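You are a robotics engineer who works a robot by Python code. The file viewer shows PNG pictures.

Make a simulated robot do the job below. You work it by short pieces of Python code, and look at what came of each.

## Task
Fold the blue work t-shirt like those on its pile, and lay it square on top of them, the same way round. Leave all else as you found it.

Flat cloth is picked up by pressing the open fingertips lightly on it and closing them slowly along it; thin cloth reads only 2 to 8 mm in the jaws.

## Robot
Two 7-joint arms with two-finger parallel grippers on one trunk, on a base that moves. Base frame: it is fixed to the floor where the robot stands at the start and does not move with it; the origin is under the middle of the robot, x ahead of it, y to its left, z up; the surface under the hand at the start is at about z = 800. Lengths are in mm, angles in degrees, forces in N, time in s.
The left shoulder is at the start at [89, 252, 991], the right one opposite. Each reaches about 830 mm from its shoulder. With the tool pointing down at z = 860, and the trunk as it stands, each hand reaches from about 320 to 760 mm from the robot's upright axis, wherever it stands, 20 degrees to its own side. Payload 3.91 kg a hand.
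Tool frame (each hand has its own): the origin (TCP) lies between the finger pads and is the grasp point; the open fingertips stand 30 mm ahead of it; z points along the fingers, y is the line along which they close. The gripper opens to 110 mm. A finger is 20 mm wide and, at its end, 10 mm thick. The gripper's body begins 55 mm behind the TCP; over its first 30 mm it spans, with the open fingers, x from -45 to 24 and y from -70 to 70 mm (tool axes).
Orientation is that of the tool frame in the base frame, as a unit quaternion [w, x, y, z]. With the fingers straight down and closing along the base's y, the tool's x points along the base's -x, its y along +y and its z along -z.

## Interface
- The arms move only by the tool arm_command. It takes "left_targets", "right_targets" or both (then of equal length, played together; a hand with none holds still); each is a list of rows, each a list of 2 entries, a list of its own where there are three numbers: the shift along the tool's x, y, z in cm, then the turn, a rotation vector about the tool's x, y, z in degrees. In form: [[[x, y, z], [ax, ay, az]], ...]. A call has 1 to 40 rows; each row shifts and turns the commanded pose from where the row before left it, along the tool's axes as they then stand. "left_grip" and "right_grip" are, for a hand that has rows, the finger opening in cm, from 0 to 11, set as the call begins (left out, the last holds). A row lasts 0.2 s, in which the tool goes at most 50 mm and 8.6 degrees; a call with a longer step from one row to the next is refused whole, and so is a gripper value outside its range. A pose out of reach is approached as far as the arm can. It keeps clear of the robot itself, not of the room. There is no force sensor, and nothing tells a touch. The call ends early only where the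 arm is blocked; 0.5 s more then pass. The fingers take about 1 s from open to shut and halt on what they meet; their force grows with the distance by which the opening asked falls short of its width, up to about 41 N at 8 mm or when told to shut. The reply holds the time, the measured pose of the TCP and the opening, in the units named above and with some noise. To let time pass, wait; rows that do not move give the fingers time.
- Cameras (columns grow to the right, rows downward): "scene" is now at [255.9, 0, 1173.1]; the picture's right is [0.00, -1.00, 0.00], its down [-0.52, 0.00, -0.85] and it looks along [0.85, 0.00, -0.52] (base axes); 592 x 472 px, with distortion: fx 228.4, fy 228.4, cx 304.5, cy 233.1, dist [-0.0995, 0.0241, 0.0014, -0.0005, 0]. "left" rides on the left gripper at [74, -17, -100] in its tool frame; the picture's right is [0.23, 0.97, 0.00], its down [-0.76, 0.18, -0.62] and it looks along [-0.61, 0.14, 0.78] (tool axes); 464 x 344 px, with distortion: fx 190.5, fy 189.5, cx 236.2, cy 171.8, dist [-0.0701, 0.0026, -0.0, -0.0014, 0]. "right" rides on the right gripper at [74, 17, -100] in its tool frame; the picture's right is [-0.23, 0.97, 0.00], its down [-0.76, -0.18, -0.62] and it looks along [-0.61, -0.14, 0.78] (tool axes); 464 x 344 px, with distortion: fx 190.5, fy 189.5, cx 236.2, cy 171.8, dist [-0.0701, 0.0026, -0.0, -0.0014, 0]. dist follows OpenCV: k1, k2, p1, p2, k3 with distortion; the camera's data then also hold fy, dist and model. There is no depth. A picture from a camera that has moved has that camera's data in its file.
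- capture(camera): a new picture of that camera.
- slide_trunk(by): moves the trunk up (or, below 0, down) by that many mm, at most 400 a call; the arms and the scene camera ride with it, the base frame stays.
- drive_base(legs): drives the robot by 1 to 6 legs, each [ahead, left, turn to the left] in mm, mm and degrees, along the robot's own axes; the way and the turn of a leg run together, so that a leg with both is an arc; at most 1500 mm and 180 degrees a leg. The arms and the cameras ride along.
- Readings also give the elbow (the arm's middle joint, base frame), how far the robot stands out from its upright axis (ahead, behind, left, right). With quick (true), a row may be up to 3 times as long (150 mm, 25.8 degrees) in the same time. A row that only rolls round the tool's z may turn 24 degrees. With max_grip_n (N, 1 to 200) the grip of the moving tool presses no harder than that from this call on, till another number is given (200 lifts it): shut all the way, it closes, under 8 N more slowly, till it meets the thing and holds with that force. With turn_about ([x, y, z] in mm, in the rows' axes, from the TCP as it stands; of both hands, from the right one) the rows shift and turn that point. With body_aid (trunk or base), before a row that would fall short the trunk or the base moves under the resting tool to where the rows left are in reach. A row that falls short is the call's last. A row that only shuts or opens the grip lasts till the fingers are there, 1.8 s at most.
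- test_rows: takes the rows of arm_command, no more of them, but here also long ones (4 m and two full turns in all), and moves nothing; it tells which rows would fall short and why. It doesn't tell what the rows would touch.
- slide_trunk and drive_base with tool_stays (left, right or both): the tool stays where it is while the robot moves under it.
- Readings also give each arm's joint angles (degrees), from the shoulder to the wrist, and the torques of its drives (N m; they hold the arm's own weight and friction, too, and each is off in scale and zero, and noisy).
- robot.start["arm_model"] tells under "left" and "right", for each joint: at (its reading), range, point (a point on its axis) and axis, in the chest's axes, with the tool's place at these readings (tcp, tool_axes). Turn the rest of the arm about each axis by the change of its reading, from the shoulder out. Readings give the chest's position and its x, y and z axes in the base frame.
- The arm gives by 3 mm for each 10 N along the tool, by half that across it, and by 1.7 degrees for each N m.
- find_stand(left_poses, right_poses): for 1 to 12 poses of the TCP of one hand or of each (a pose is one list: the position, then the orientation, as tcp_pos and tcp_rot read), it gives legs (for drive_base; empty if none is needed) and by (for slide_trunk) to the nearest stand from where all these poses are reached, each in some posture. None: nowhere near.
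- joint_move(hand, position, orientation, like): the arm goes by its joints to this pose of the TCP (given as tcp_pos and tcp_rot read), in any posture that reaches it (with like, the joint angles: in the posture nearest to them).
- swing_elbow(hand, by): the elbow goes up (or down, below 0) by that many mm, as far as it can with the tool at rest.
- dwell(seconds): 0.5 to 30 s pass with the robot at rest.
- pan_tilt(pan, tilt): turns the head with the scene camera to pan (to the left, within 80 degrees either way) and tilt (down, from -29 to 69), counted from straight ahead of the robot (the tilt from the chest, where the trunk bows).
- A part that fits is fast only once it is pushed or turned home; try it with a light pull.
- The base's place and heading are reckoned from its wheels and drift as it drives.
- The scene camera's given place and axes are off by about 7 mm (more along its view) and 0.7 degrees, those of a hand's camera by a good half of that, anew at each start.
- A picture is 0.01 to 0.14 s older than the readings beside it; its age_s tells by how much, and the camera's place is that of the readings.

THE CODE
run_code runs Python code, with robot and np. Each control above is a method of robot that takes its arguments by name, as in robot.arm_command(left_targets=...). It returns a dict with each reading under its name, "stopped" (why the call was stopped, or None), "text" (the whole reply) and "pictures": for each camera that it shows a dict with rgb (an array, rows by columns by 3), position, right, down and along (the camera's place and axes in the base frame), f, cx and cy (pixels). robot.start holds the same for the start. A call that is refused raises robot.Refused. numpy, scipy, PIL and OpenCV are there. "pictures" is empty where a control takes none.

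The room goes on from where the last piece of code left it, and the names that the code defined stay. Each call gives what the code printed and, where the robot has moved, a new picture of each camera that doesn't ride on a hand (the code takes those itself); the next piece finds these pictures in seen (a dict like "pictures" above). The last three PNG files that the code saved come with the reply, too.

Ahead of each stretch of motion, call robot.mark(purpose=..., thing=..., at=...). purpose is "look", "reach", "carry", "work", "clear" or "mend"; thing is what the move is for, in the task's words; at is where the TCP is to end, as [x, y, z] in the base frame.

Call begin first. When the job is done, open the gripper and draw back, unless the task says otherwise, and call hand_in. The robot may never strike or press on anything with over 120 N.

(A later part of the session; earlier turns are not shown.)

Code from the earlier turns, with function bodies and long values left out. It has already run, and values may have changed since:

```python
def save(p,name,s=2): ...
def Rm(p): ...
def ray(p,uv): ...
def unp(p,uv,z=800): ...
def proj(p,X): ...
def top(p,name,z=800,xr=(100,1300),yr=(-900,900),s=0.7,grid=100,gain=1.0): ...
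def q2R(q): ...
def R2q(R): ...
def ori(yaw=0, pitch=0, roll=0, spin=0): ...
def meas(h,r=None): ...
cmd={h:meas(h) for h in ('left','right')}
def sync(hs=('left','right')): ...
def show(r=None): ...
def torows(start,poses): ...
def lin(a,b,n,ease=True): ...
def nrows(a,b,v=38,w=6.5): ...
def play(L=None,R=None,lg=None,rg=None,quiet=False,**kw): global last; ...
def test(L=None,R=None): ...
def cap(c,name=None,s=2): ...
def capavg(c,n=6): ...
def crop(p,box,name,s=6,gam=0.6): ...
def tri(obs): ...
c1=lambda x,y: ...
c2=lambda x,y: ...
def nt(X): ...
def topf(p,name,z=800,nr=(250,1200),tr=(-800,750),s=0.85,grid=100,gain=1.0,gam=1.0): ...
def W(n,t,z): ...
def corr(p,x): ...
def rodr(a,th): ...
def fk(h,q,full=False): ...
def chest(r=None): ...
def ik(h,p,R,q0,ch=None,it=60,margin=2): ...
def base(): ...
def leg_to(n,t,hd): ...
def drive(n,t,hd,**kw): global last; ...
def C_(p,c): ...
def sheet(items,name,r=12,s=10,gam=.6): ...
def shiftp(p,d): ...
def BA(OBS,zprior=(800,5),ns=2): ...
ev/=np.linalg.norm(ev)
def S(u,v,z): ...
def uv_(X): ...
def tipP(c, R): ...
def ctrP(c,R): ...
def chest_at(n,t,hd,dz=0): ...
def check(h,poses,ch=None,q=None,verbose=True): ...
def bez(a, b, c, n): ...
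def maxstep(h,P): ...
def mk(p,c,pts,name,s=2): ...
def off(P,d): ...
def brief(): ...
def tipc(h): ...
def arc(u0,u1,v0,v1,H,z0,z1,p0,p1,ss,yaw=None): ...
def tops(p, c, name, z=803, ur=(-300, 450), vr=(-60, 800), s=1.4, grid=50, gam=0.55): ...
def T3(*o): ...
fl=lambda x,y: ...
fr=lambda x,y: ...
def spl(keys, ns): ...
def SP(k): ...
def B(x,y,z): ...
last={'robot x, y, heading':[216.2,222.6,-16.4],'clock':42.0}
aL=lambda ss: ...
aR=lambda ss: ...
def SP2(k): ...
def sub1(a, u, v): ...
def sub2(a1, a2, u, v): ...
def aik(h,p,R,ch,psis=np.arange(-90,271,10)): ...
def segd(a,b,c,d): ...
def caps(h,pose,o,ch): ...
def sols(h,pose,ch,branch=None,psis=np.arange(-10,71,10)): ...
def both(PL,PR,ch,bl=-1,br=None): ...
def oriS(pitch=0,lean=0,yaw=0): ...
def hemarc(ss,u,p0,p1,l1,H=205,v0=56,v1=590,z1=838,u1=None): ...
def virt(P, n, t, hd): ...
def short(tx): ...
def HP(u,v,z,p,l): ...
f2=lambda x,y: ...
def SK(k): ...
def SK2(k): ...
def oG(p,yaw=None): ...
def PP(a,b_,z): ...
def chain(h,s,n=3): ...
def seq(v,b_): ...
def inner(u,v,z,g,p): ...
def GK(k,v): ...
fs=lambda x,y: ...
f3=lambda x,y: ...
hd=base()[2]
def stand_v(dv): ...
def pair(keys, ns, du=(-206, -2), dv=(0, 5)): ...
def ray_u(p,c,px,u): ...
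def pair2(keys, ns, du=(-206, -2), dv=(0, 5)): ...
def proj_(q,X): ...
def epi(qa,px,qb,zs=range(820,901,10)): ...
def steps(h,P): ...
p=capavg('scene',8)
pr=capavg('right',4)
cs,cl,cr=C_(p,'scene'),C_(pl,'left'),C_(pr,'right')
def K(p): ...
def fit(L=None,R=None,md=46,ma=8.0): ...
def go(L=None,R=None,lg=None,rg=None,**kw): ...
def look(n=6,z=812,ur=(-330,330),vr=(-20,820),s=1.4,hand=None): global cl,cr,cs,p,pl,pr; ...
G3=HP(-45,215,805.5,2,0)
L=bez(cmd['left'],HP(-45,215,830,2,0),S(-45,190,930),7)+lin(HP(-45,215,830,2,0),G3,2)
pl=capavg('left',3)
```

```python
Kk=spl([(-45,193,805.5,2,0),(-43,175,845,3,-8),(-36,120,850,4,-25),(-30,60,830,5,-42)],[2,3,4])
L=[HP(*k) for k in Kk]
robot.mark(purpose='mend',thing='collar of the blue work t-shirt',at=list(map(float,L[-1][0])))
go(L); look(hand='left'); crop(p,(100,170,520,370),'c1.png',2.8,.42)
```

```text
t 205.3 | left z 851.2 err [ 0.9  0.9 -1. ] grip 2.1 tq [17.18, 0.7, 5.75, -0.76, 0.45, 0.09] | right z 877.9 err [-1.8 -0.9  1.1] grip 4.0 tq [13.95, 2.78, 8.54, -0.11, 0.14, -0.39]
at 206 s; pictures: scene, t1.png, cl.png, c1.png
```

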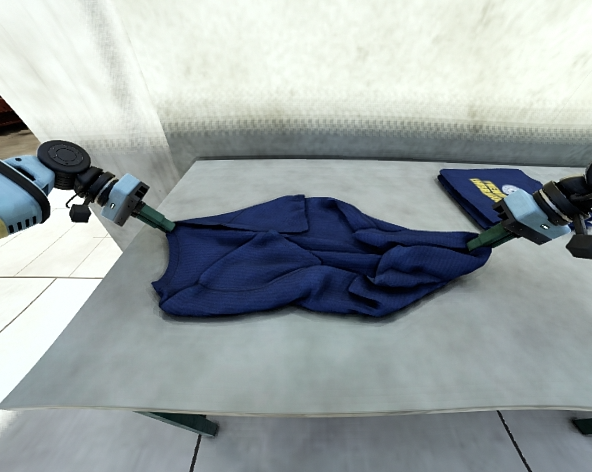

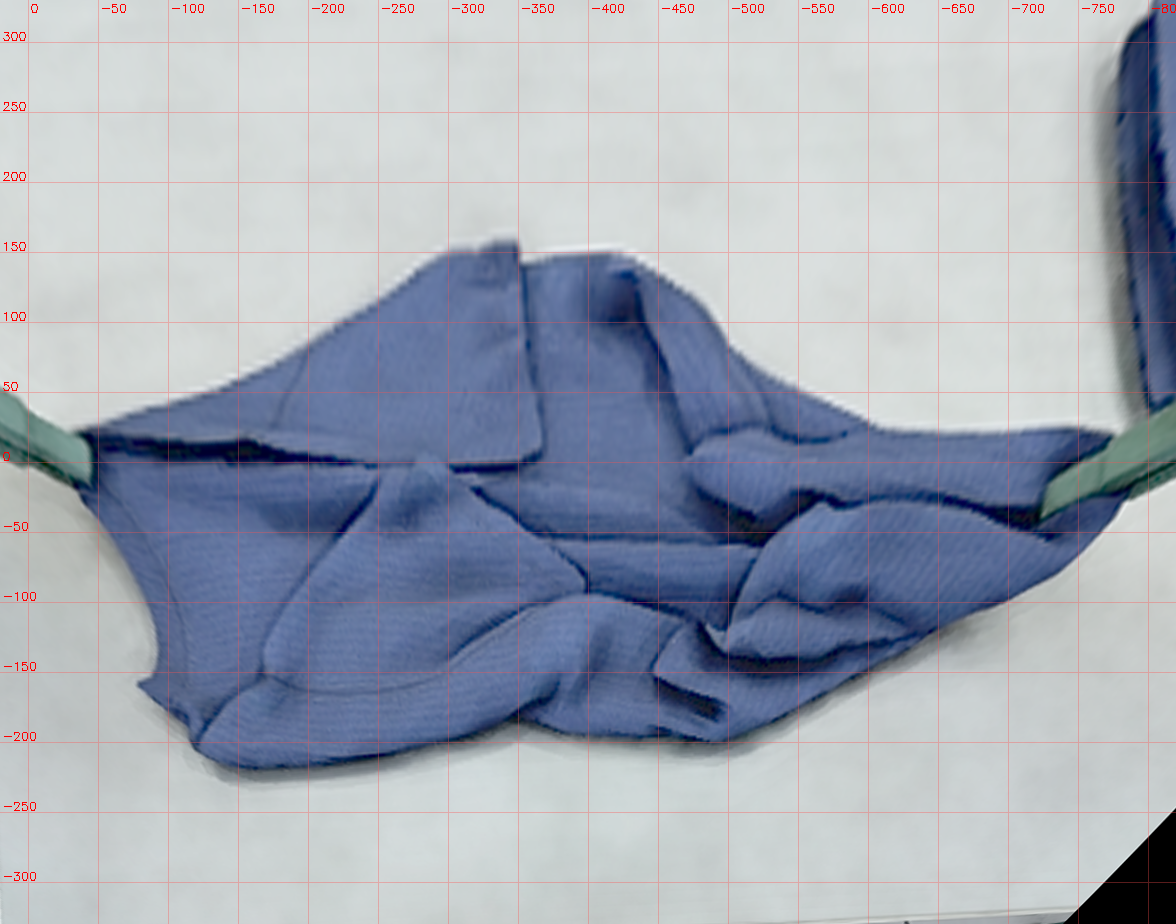

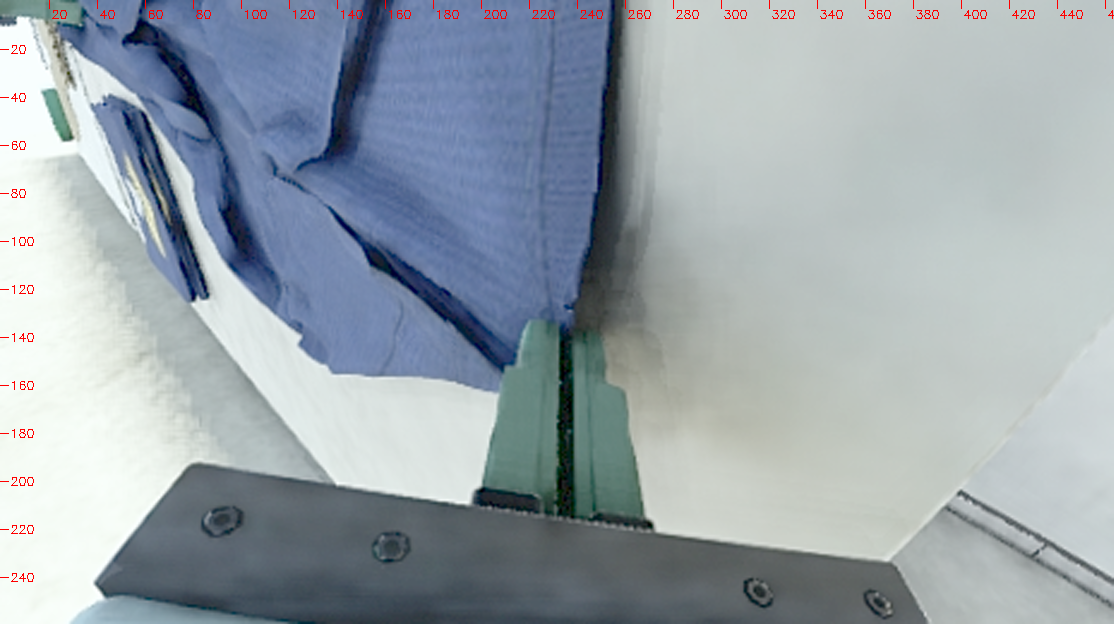

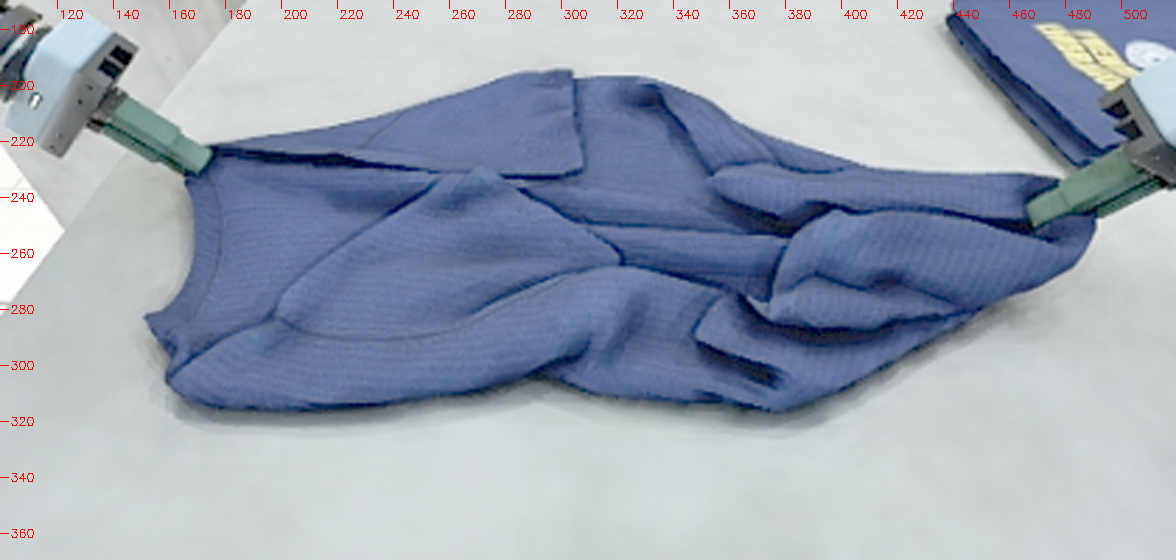

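```python
robot.mark(purpose='clear',thing='hem of the blue work t-shirt',at=list(map(float,S(-76,712,850))))
E=HP(-76,708,822,10,32)
go(R=lin(cmd['right'],E,3))
U=HP(-80,735,885,10,22); A=HP(-95,540,935,10,12)
robot.mark(purpose='reach',thing='near hem corner of the blue work t-shirt',at=list(map(float,A[0])))
go(R=[E,E,off(E,ev*6+[0,0,4])]+lin(off(E,ev*6+[0,0,4]),U,3,False)+bez(U,A,S(-85,680,980),7),rg=4.5)
look(hand='right'); crop(p,(280,180,540,340),'c1.png',4.4,.42)
```

```text
t 206.6 | left z 851.7 err [ 0.5  0.4 -0.5] grip 2.4 tq [16.53, 1.53, 5.96, -1.37, 0.35, 0.05] | right z 848.3 err [-1.6 -1.4  1.2] grip 4.0 tq [13.06, 5.66, 8.69, 0.36, 0.09, -0.33]
t 210.4 | left z 851.9 err [ 0.7  0.9 -0.3] grip 2.3 tq [16.93, 0.57, 6.02, -0.75, 0.73, 0.05] | right z 966.4 err [ 1.8 -0.8  2.5] grip 45.3 tq [17.57, -0.04, 8.24, -1.06, -0.07, -0.36]
at 210 s; pictures: scene, t1.png, cr.png, c1.png
```

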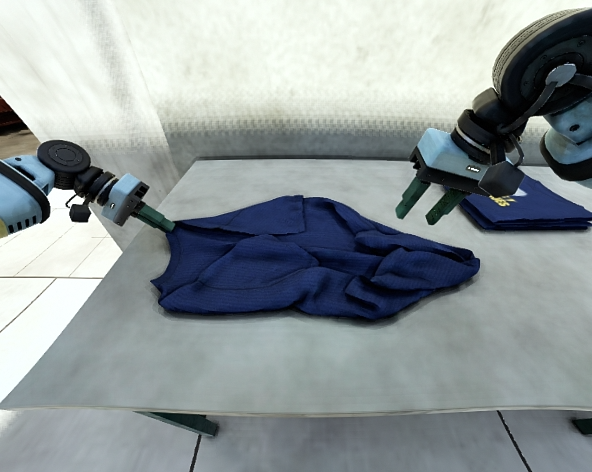

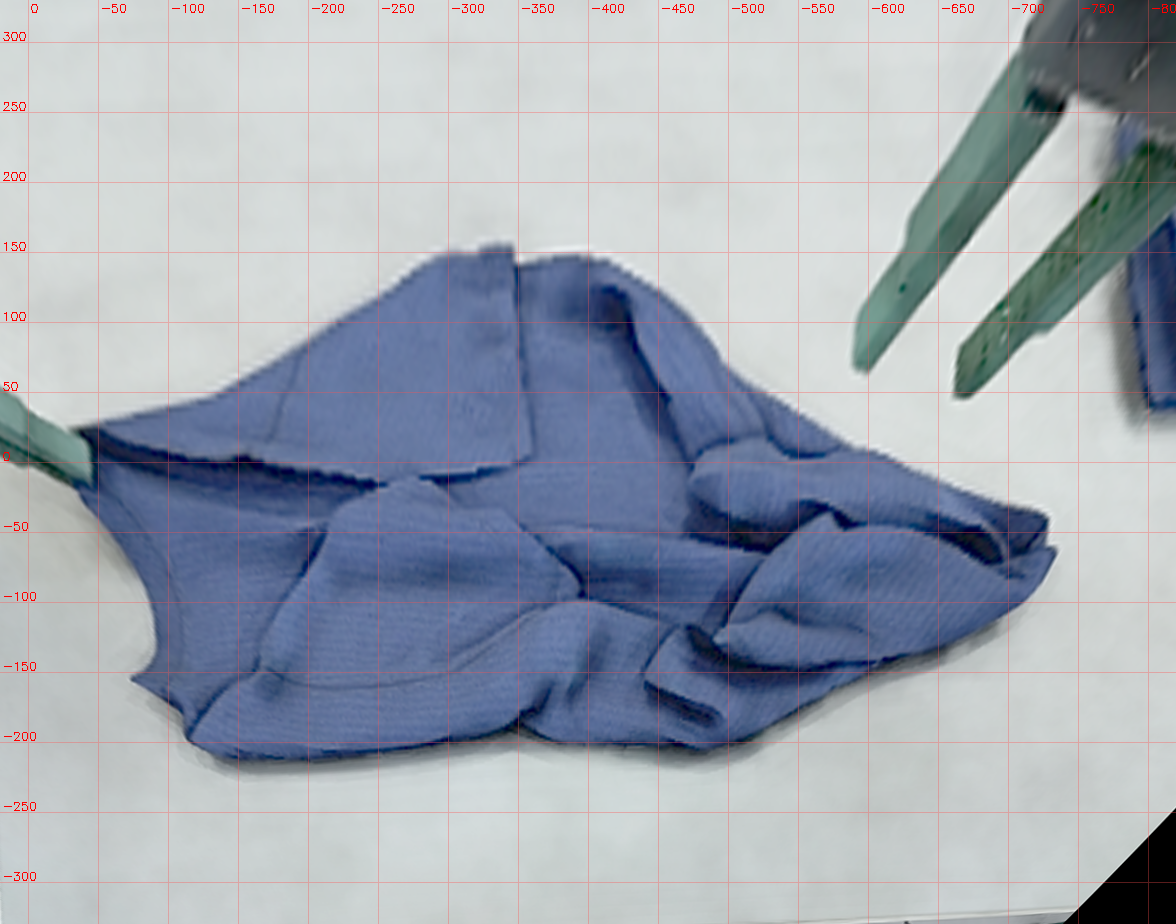

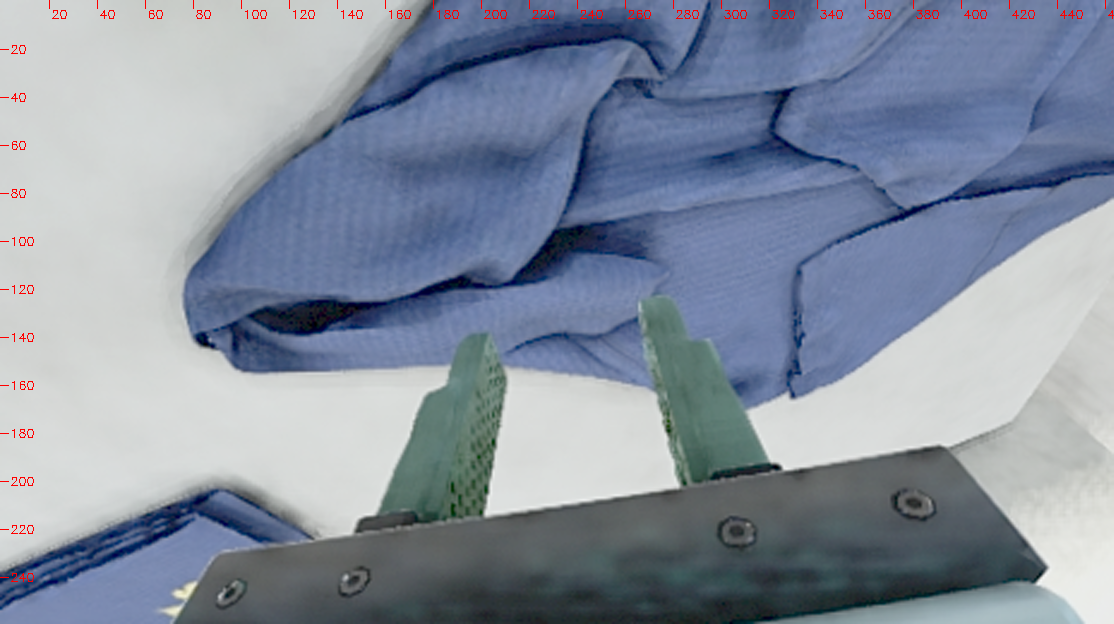

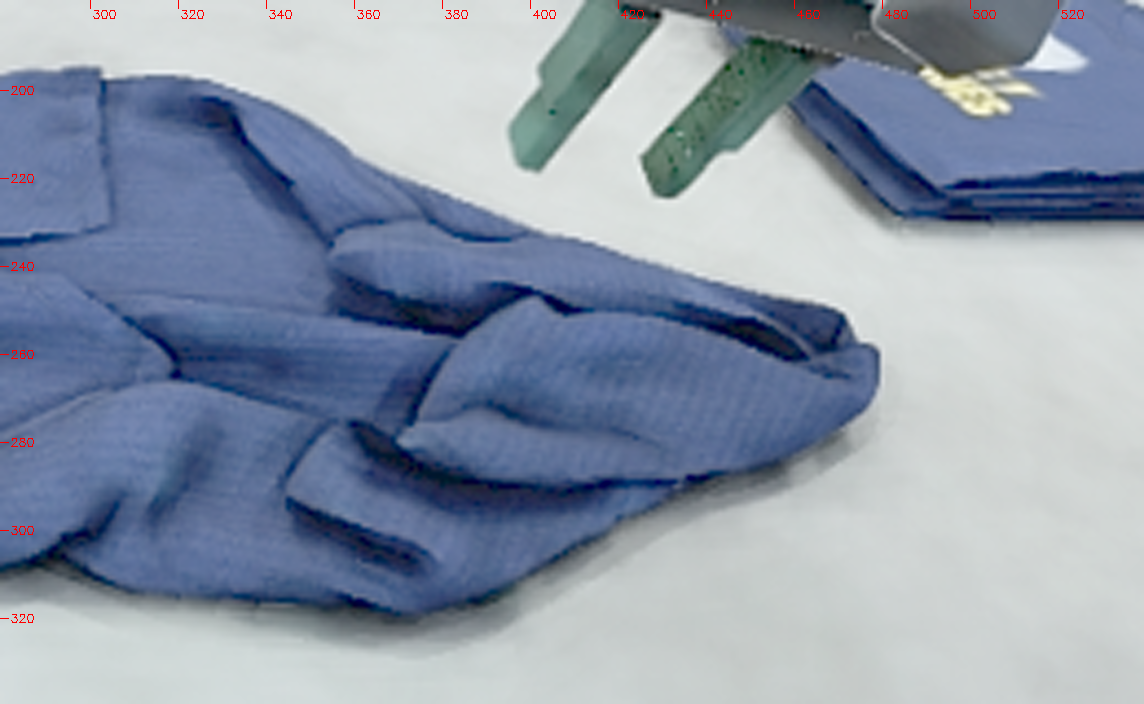

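```python
pr=capavg('right',10); cr=C_(pr,'right'); crop(pr,(150,0,310,170),'c2.png',6.5,.42)
print('near tip',T3((cs,(370,279)),(cr,(262,16))))
print('kink',T3((cs,(402,247)),(cr,(213,115))))
print('mid',T3((cs,(381,259)),(cr,(240,72))))
print('near edge',T3((cs,(395,290)),(cr,(215,20))))
print('far tip',T3((cs,(355,237)),(cr,(278,113))))
print('pleat',T3((cs,(359,276)),(cr,(276,32))))
print('nose',T3((cs,(478,259)),(cr,(80,138))))
```

```text
near tip (array([-149.4,  481.3,  842.7]), [2.0, 2.0])
kink (array([-69.2, 554.3, 845.6]), [0.9, 0.9])
mid (array([-103.2,  509.9,  841.5]), [3.3, 3.3])
near edge (array([-156. ,  525.1,  826.3]), [1.3, 1.3])
far tip (array([-35.6, 468. , 834.4]), [0.8, 0.8])
pleat (array([-132. ,  465.1,  830.2]), [0.3, 0.3])
nose (array([-89.1, 706.9, 838.9]), [1.6, 1.6])
at 210 s; pictures: c2.png
```

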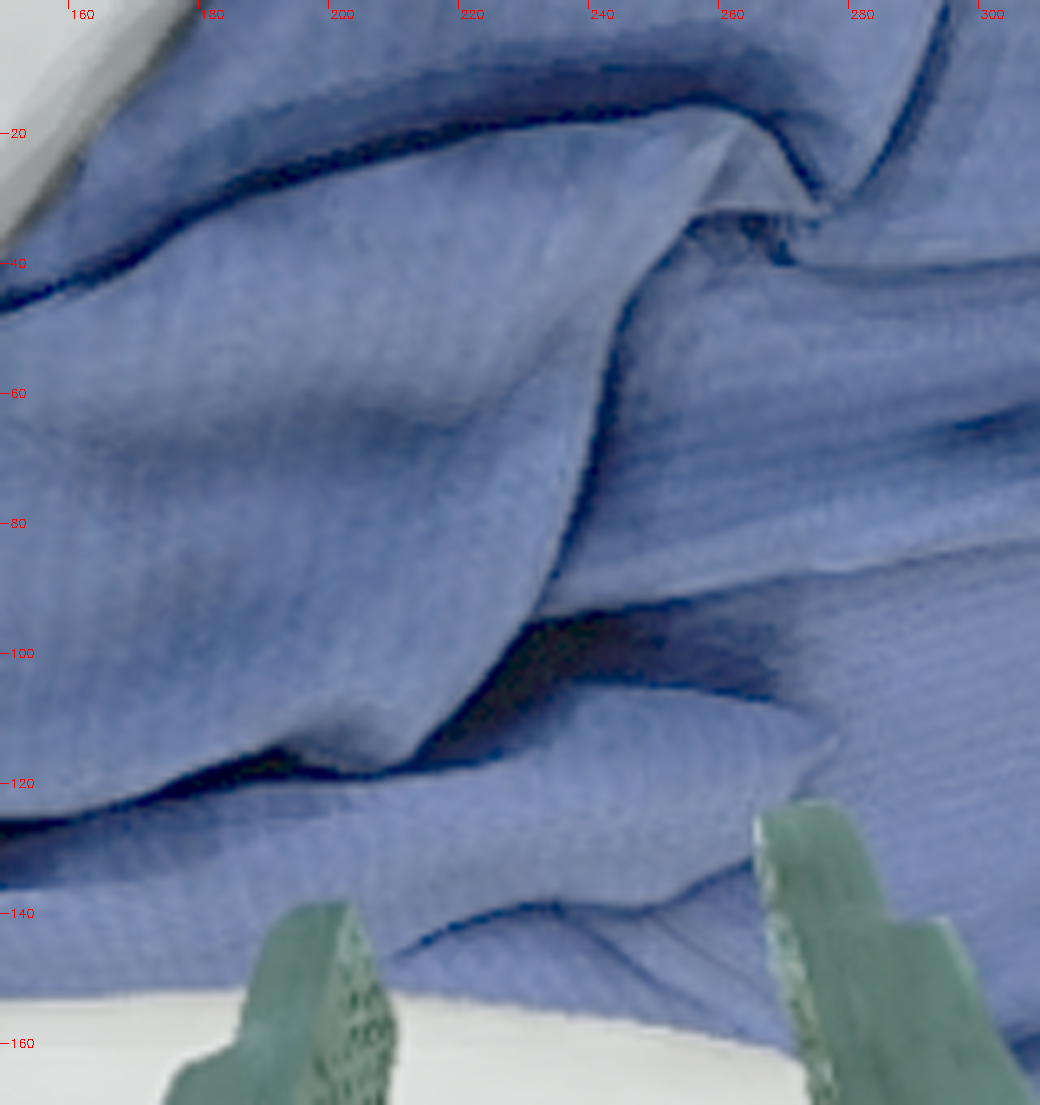

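```python
G=HP(-130,500,826,3,-18)
go(R=bez(cmd['right'],G,S(-125,470,915),7))
y=G[1].apply([0,1,0]); y=y*np.sign(y@ev)
go(R=[off(G,y*5),off(G,y*10),off(G,y*12),off(G,y*12),off(G,y*12)],rg=0); print(tipc('right'))
if last['right_grip_width']>1.5:
    t0=tipc('right')
    Kk=spl([(t0[0],t0[1],t0[2],3,-18),(-155,530,880,0,-8),(-225,600,885,-6,8),(-275,655,860,-12,18)],[3,4,3])
    robot.mark(purpose='mend',thing='near hem corner of the blue work t-shirt',at=list(map(float,S(-310,700,860))))
    go(R=[HP(*k) for k in Kk])
look(hand='right'); crop(p,(280,180,592,420),'c1.png',3.5,.42)
```

```text
t 212.1 | left z 853.4 err [0.5 1.3 1.2] grip 2.3 tq [16.18, -0.62, 5.74, -1.04, 0.68, 0.1] | right z 856.3 err [-0.1  0.3  1.8] grip 45.3 tq [17.82, 1.05, 8.06, -1.26, -0.12, 0.05]
t 213.2 | left z 853.1 err [0.5 1.2 0.9] grip 2.3 tq [16.93, 0.47, 6.05, -0.66, 0.67, 0.06] | right z 857.8 err [-1.5 -0.5 -0.4] grip 1.3 tq [18.51, 0.77, 7.51, -1.03, -0.04, 0.18]
[-131.3  512.3  829.3]
at 213 s; pictures: scene, t1.png, cr.png, c1.png
```

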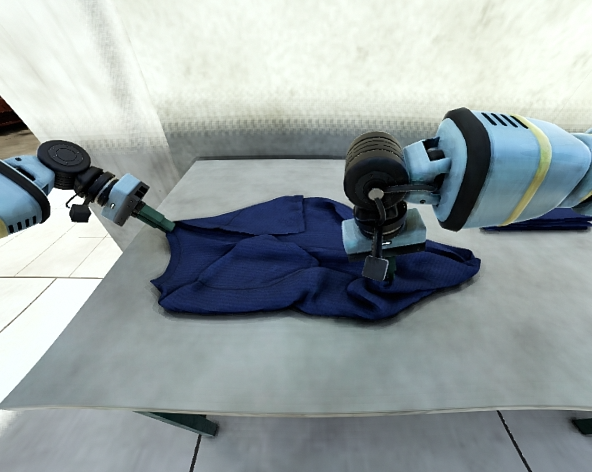

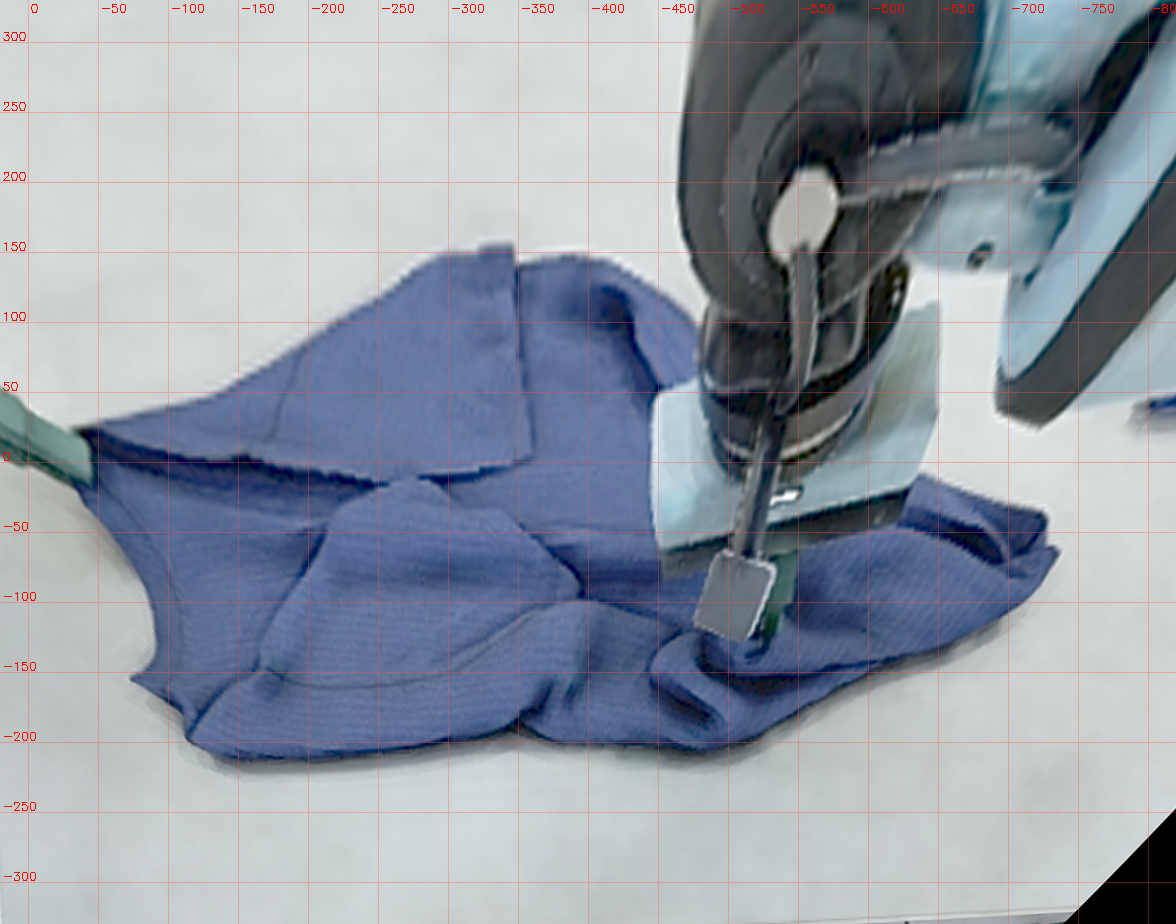

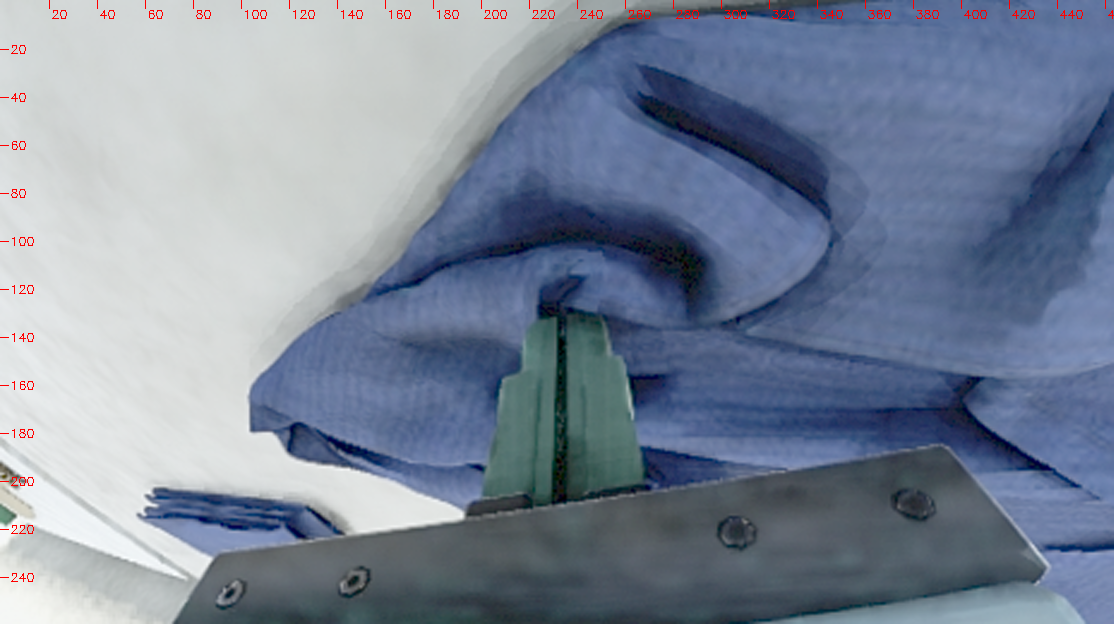

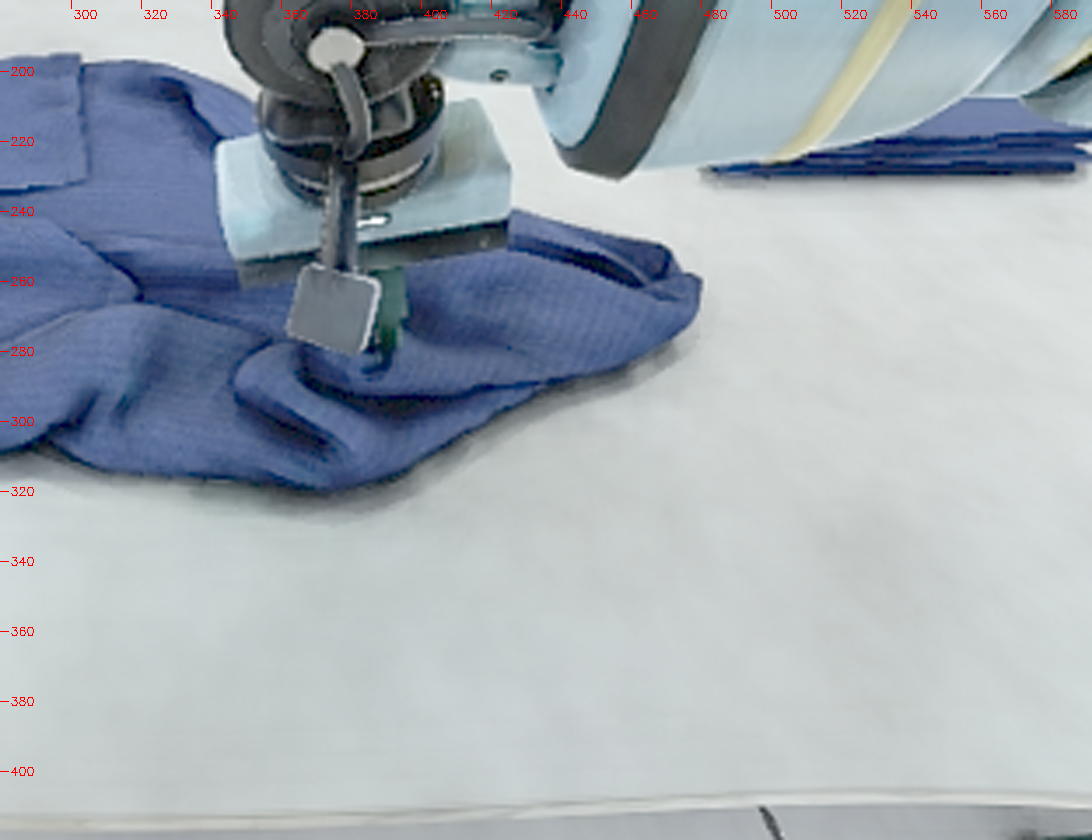

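```python
Kk=spl([(-130,511,830,3,-18),(-155,535,880,0,-8),(-215,595,890,-6,8),(-255,640,870,-10,15)],[3,4,3])
robot.mark(purpose='mend',thing='near hem corner of the blue work t-shirt',at=list(map(float,S(-255,640,900))))
go(R=[HP(*k) for k in Kk])
look(hand='right'); crop(p,(280,180,592,420),'c1.png',3.5,.42)
```

```text
t 215.7 | left z 853.2 err [0.2 1.1 1. ] grip 2.3 tq [17.01, 0.87, 5.89, -1.11, 0.52, 0.12] | right z 895.7 err [ 0.5  0.7 -2.8] grip 1.3 tq [11.06, -1.63, 7.43, -1.13, 0.43, -0.09]
at 216 s; pictures: scene, t1.png, cr.png, c1.png
```

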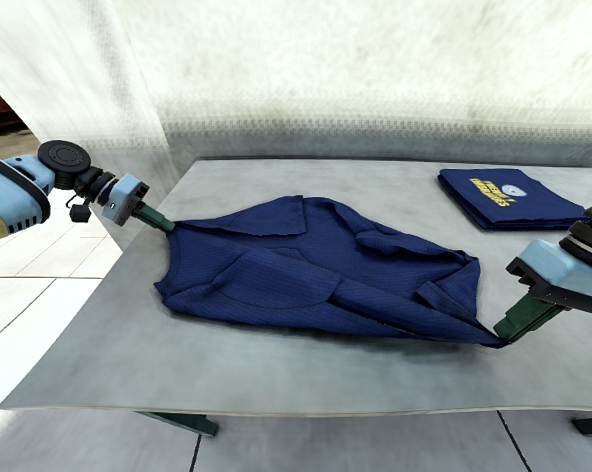

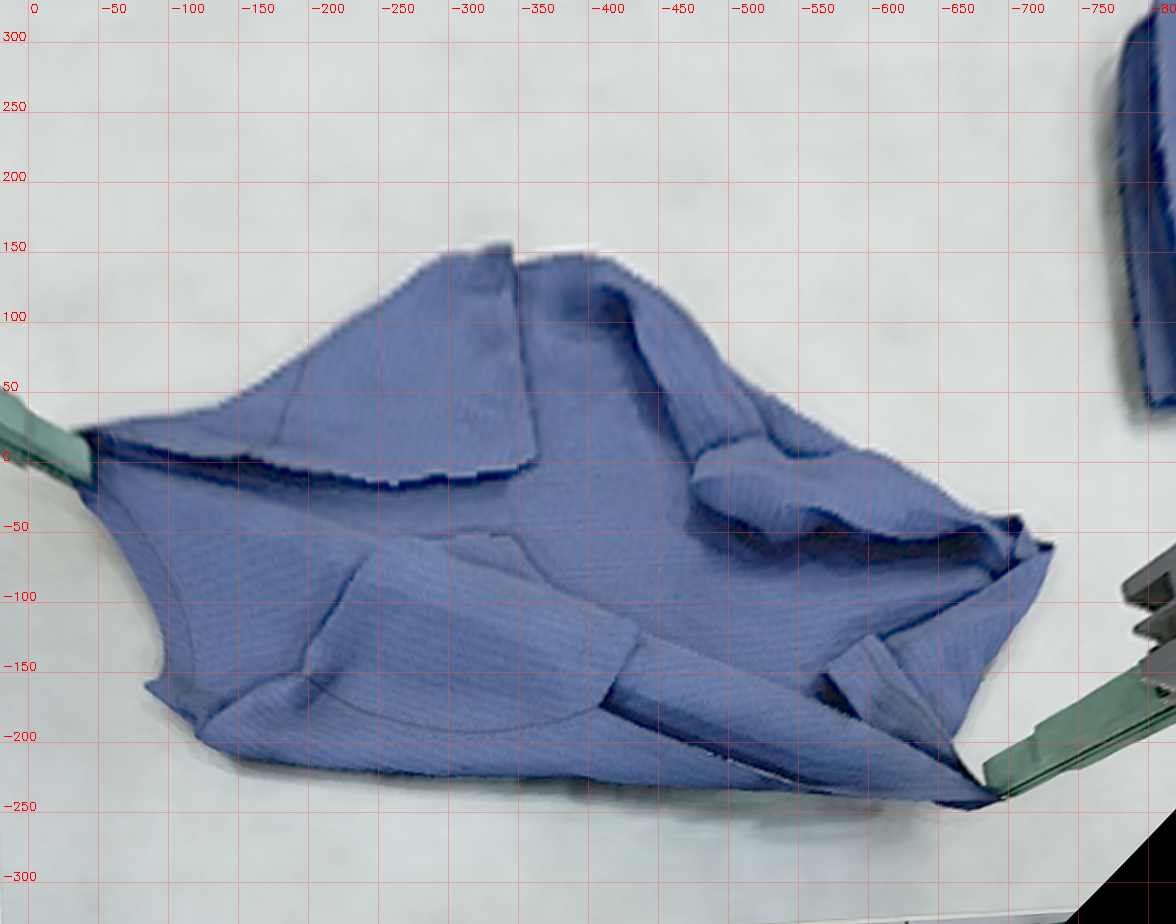

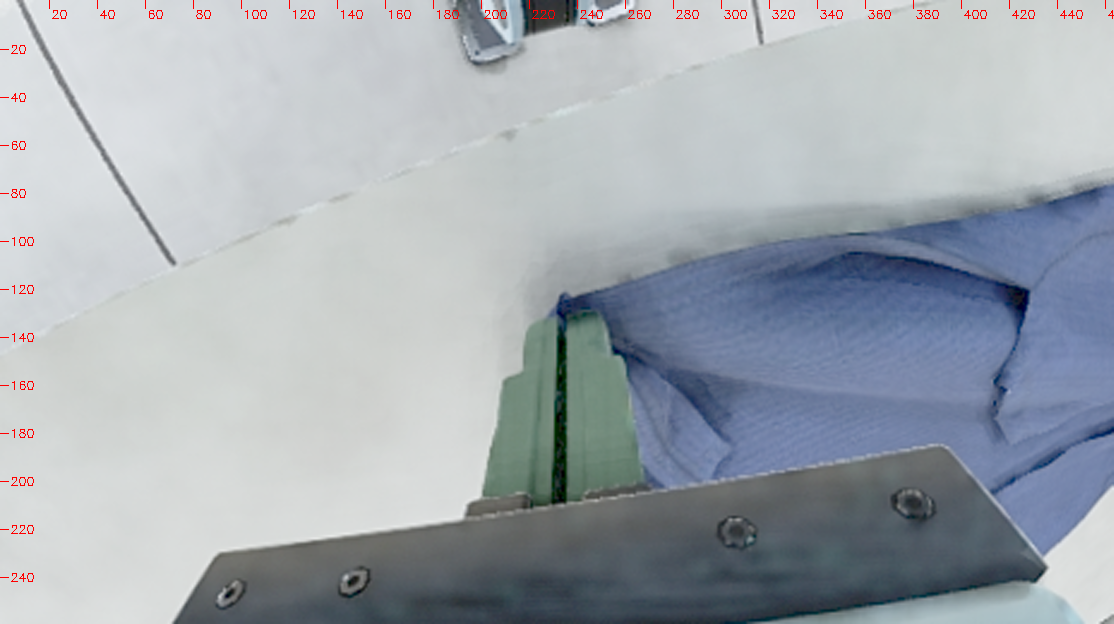

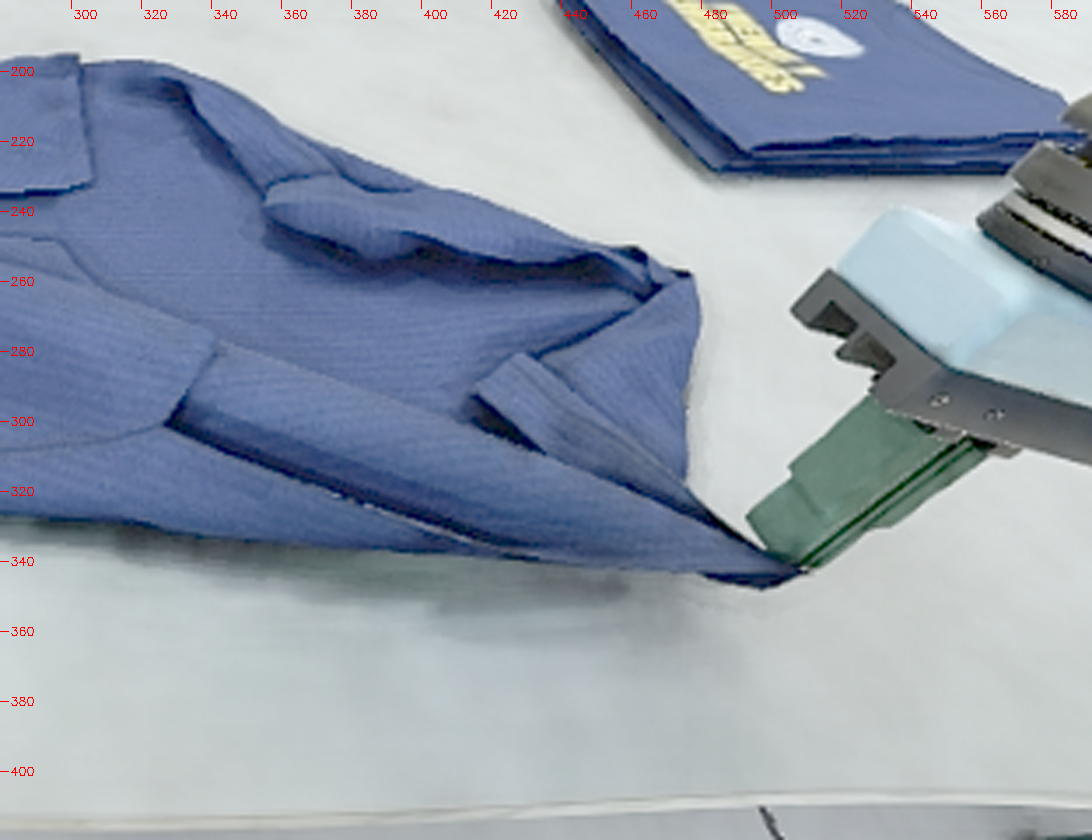

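```python
E=HP(-272,622,818,-14,20)
go(R=lin(cmd['right'],E,3))
A=HP(-190,610,915,8,8)
robot.mark(purpose='reach',thing='near hem corner of the blue work t-shirt',at=list(map(float,A[0])))
go(R=[E,E,off(E,[0,0,6])]+bez(off(E,[0,0,6]),A,S(-272,635,940),6),rg=4.2)
look(hand='right'); crop(p,(280,180,592,420),'c1.png',3.5,.42)
```

```text
t 217.1 | left z 853.3 err [0.3 1.1 1.1] grip 2.3 tq [16.84, 0.81, 5.94, -1.09, 0.68, 0.06] | right z 844.6 err [-1.7 -2.7 -0.8] grip 1.3 tq [9.73, -0.26, 7.0, 0.32, 0.39, -0.29]
t 220.2 | left z 853.2 err [0.3 1.2 1. ] grip 2.3 tq [17.14, 0.43, 5.99, -0.72, 0.73, 0.06] | right z 946.3 err [-3.4 -1.   1.9] grip 41.3 tq [12.78, -2.2, 7.34, -1.46, -0.12, -0.37]
at 220 s; pictures: scene, t1.png, cr.png, c1.png
```

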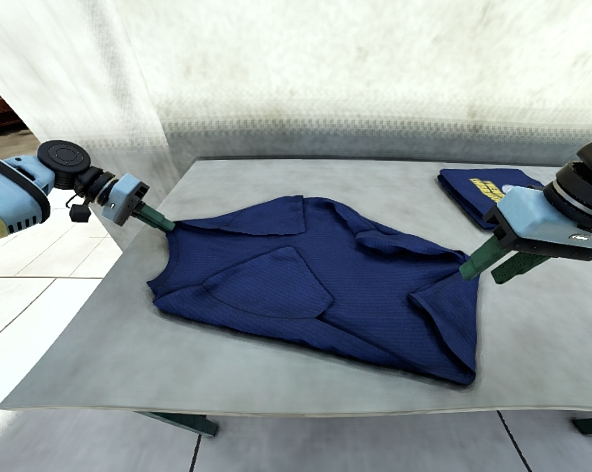

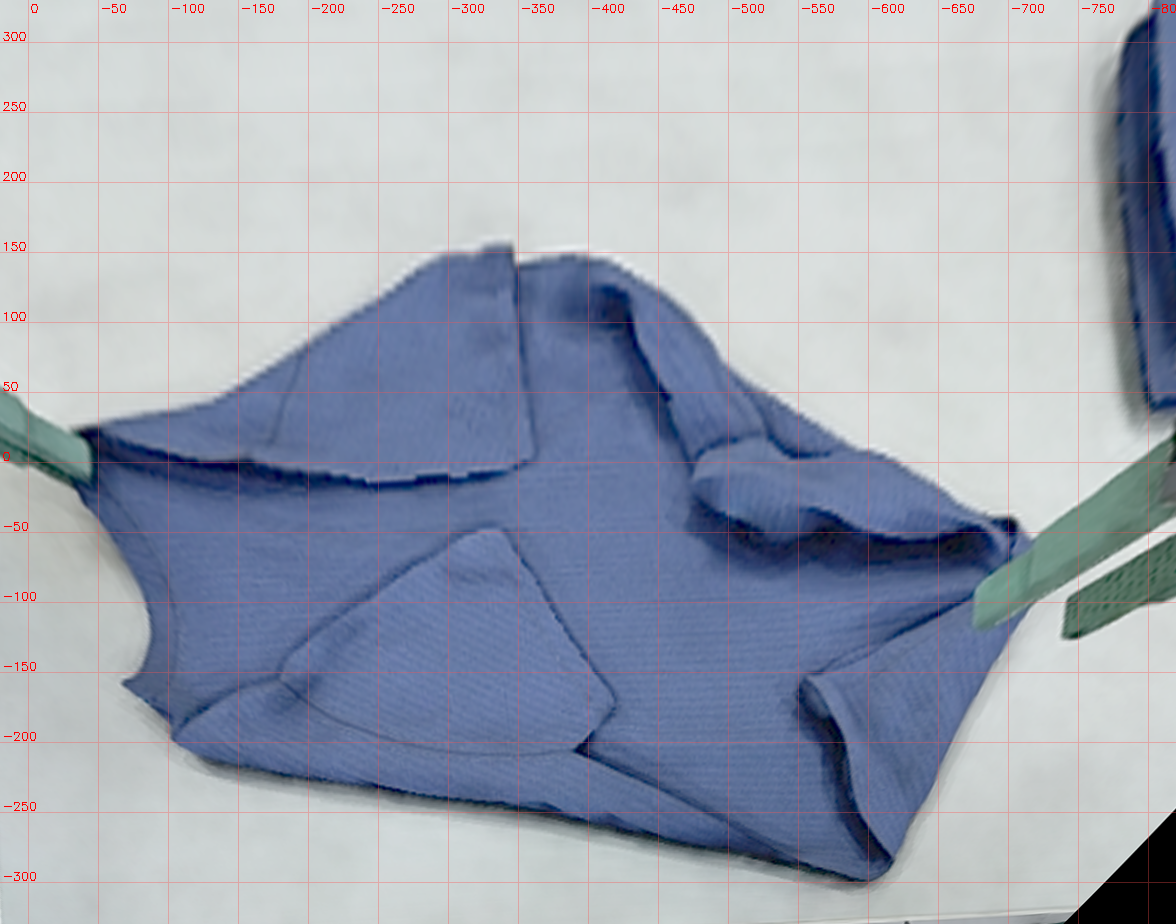

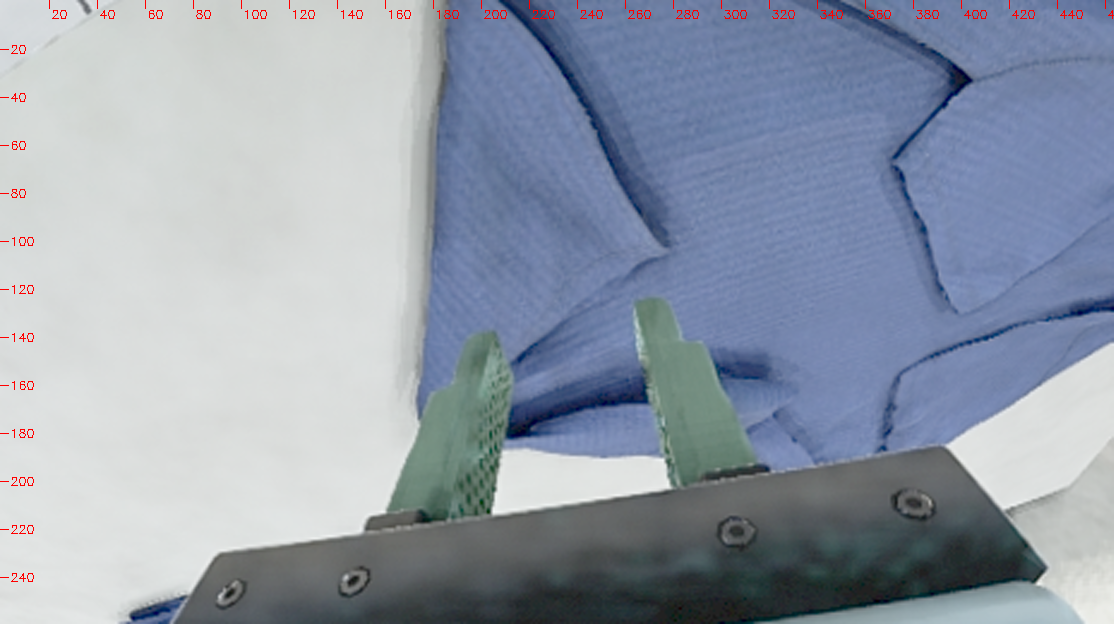

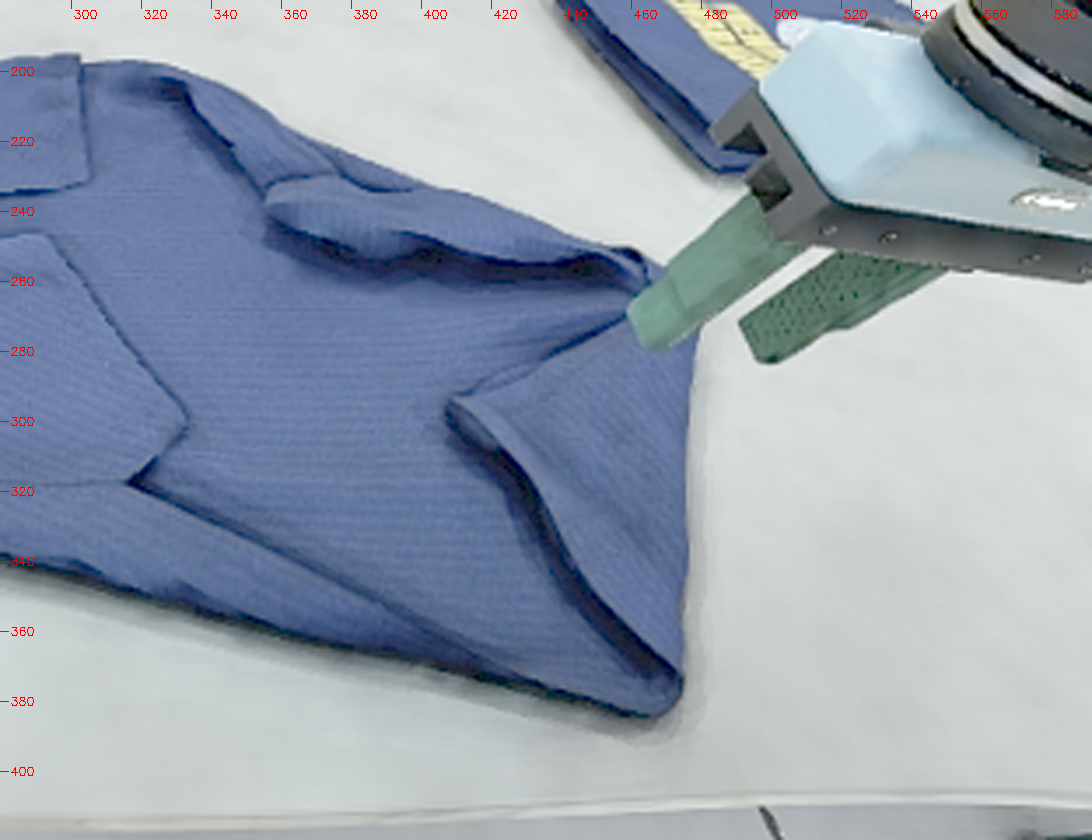

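```python
robot.mark(purpose='clear',thing='collar of the blue work t-shirt',at=list(map(float,S(-30,200,940))))
E=HP(-28,56,817,5,-42)
go(L=[E])
U=HP(-28,22,850,5,-36); A=HP(-70,280,945,5,-5)
AR=HP(-110,560,945,8,8)
L=[E,E,off(E,-ev*8+[0,0,3])]+lin(off(E,-ev*8+[0,0,3]),U,2,False)+bez(U,A,S(-35,10,1000),9)
R=[cmd['right']]*5+lin(cmd['right'],AR,9)
go(L,R,lg=4.4)
robot.mark(purpose='reach',thing='far sleeve and far hem corner of the blue work t-shirt',at=list(map(float,S(30,280,975))))
drive(165,258,hd); sync(); print(tipc('left'),tipc('right'))
look(hand='both')
```

```text
t 220.8 | left z 837.4 err [ 1.4  1.6 -1.8] grip 2.3 tq [17.28, 0.3, 6.11, -0.48, 0.57, 0.11] | right z 945.0 err [-2.1 -0.4  0.6] grip 41.3 tq [11.7, -1.81, 6.94, -1.86, -0.07, -0.43]
t 225.2 | left z 975.1 err [-0.7  0.2  0.3] grip 44.1 tq [16.78, 0.9, 5.9, -2.95, 0.04, 0.09] | right z 975.1 err [0.9 0.4 0.7] grip 41.3 tq [15.86, -1.05, 8.36, -1.51, -0.08, -0.45]
leg [99.4, -9.0, -0.1] took 1.5 base nt [[169.7 258.5   0. ]] -16.1
t 226.7 stopped None base [237.2, 198.4, -16.1] chest [307.1, 179.4, 1007.0] out [602.0, 321.0, 431.0, 544.0] trunk [-254.0, 261.0]
  left [799.5 129.  975.2] err [-0.3  0.5  0.4] rot err 0.1 grip 44.1 q [151.5, 24.2, -97.4, 86.4, 111.3, -87.7, 57.8] elb [697.1, 441.7, 1128.5] tq [16.99, 0.57, 5.85, -3.53, 0.05, -0.04, -0.04]
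  right [ 665.3 -127.8  975. ] err [0.2 0.2 0.6] rot err 0.2 grip 41.3 q [146.1, 47.4, -85.7, 109.0, -74.8, 92.7, -113.2] elb [414.4, -347.8, 1082.3] tq [16.44, -1.34, 8.03, -1.73, 0.0, -0.32, 0.14]
[ 34.2 283.2 945.4] [ -5.7 563.1 945.6]
at 227 s; pictures: scene, t1.png, cl.png, cr.png
```

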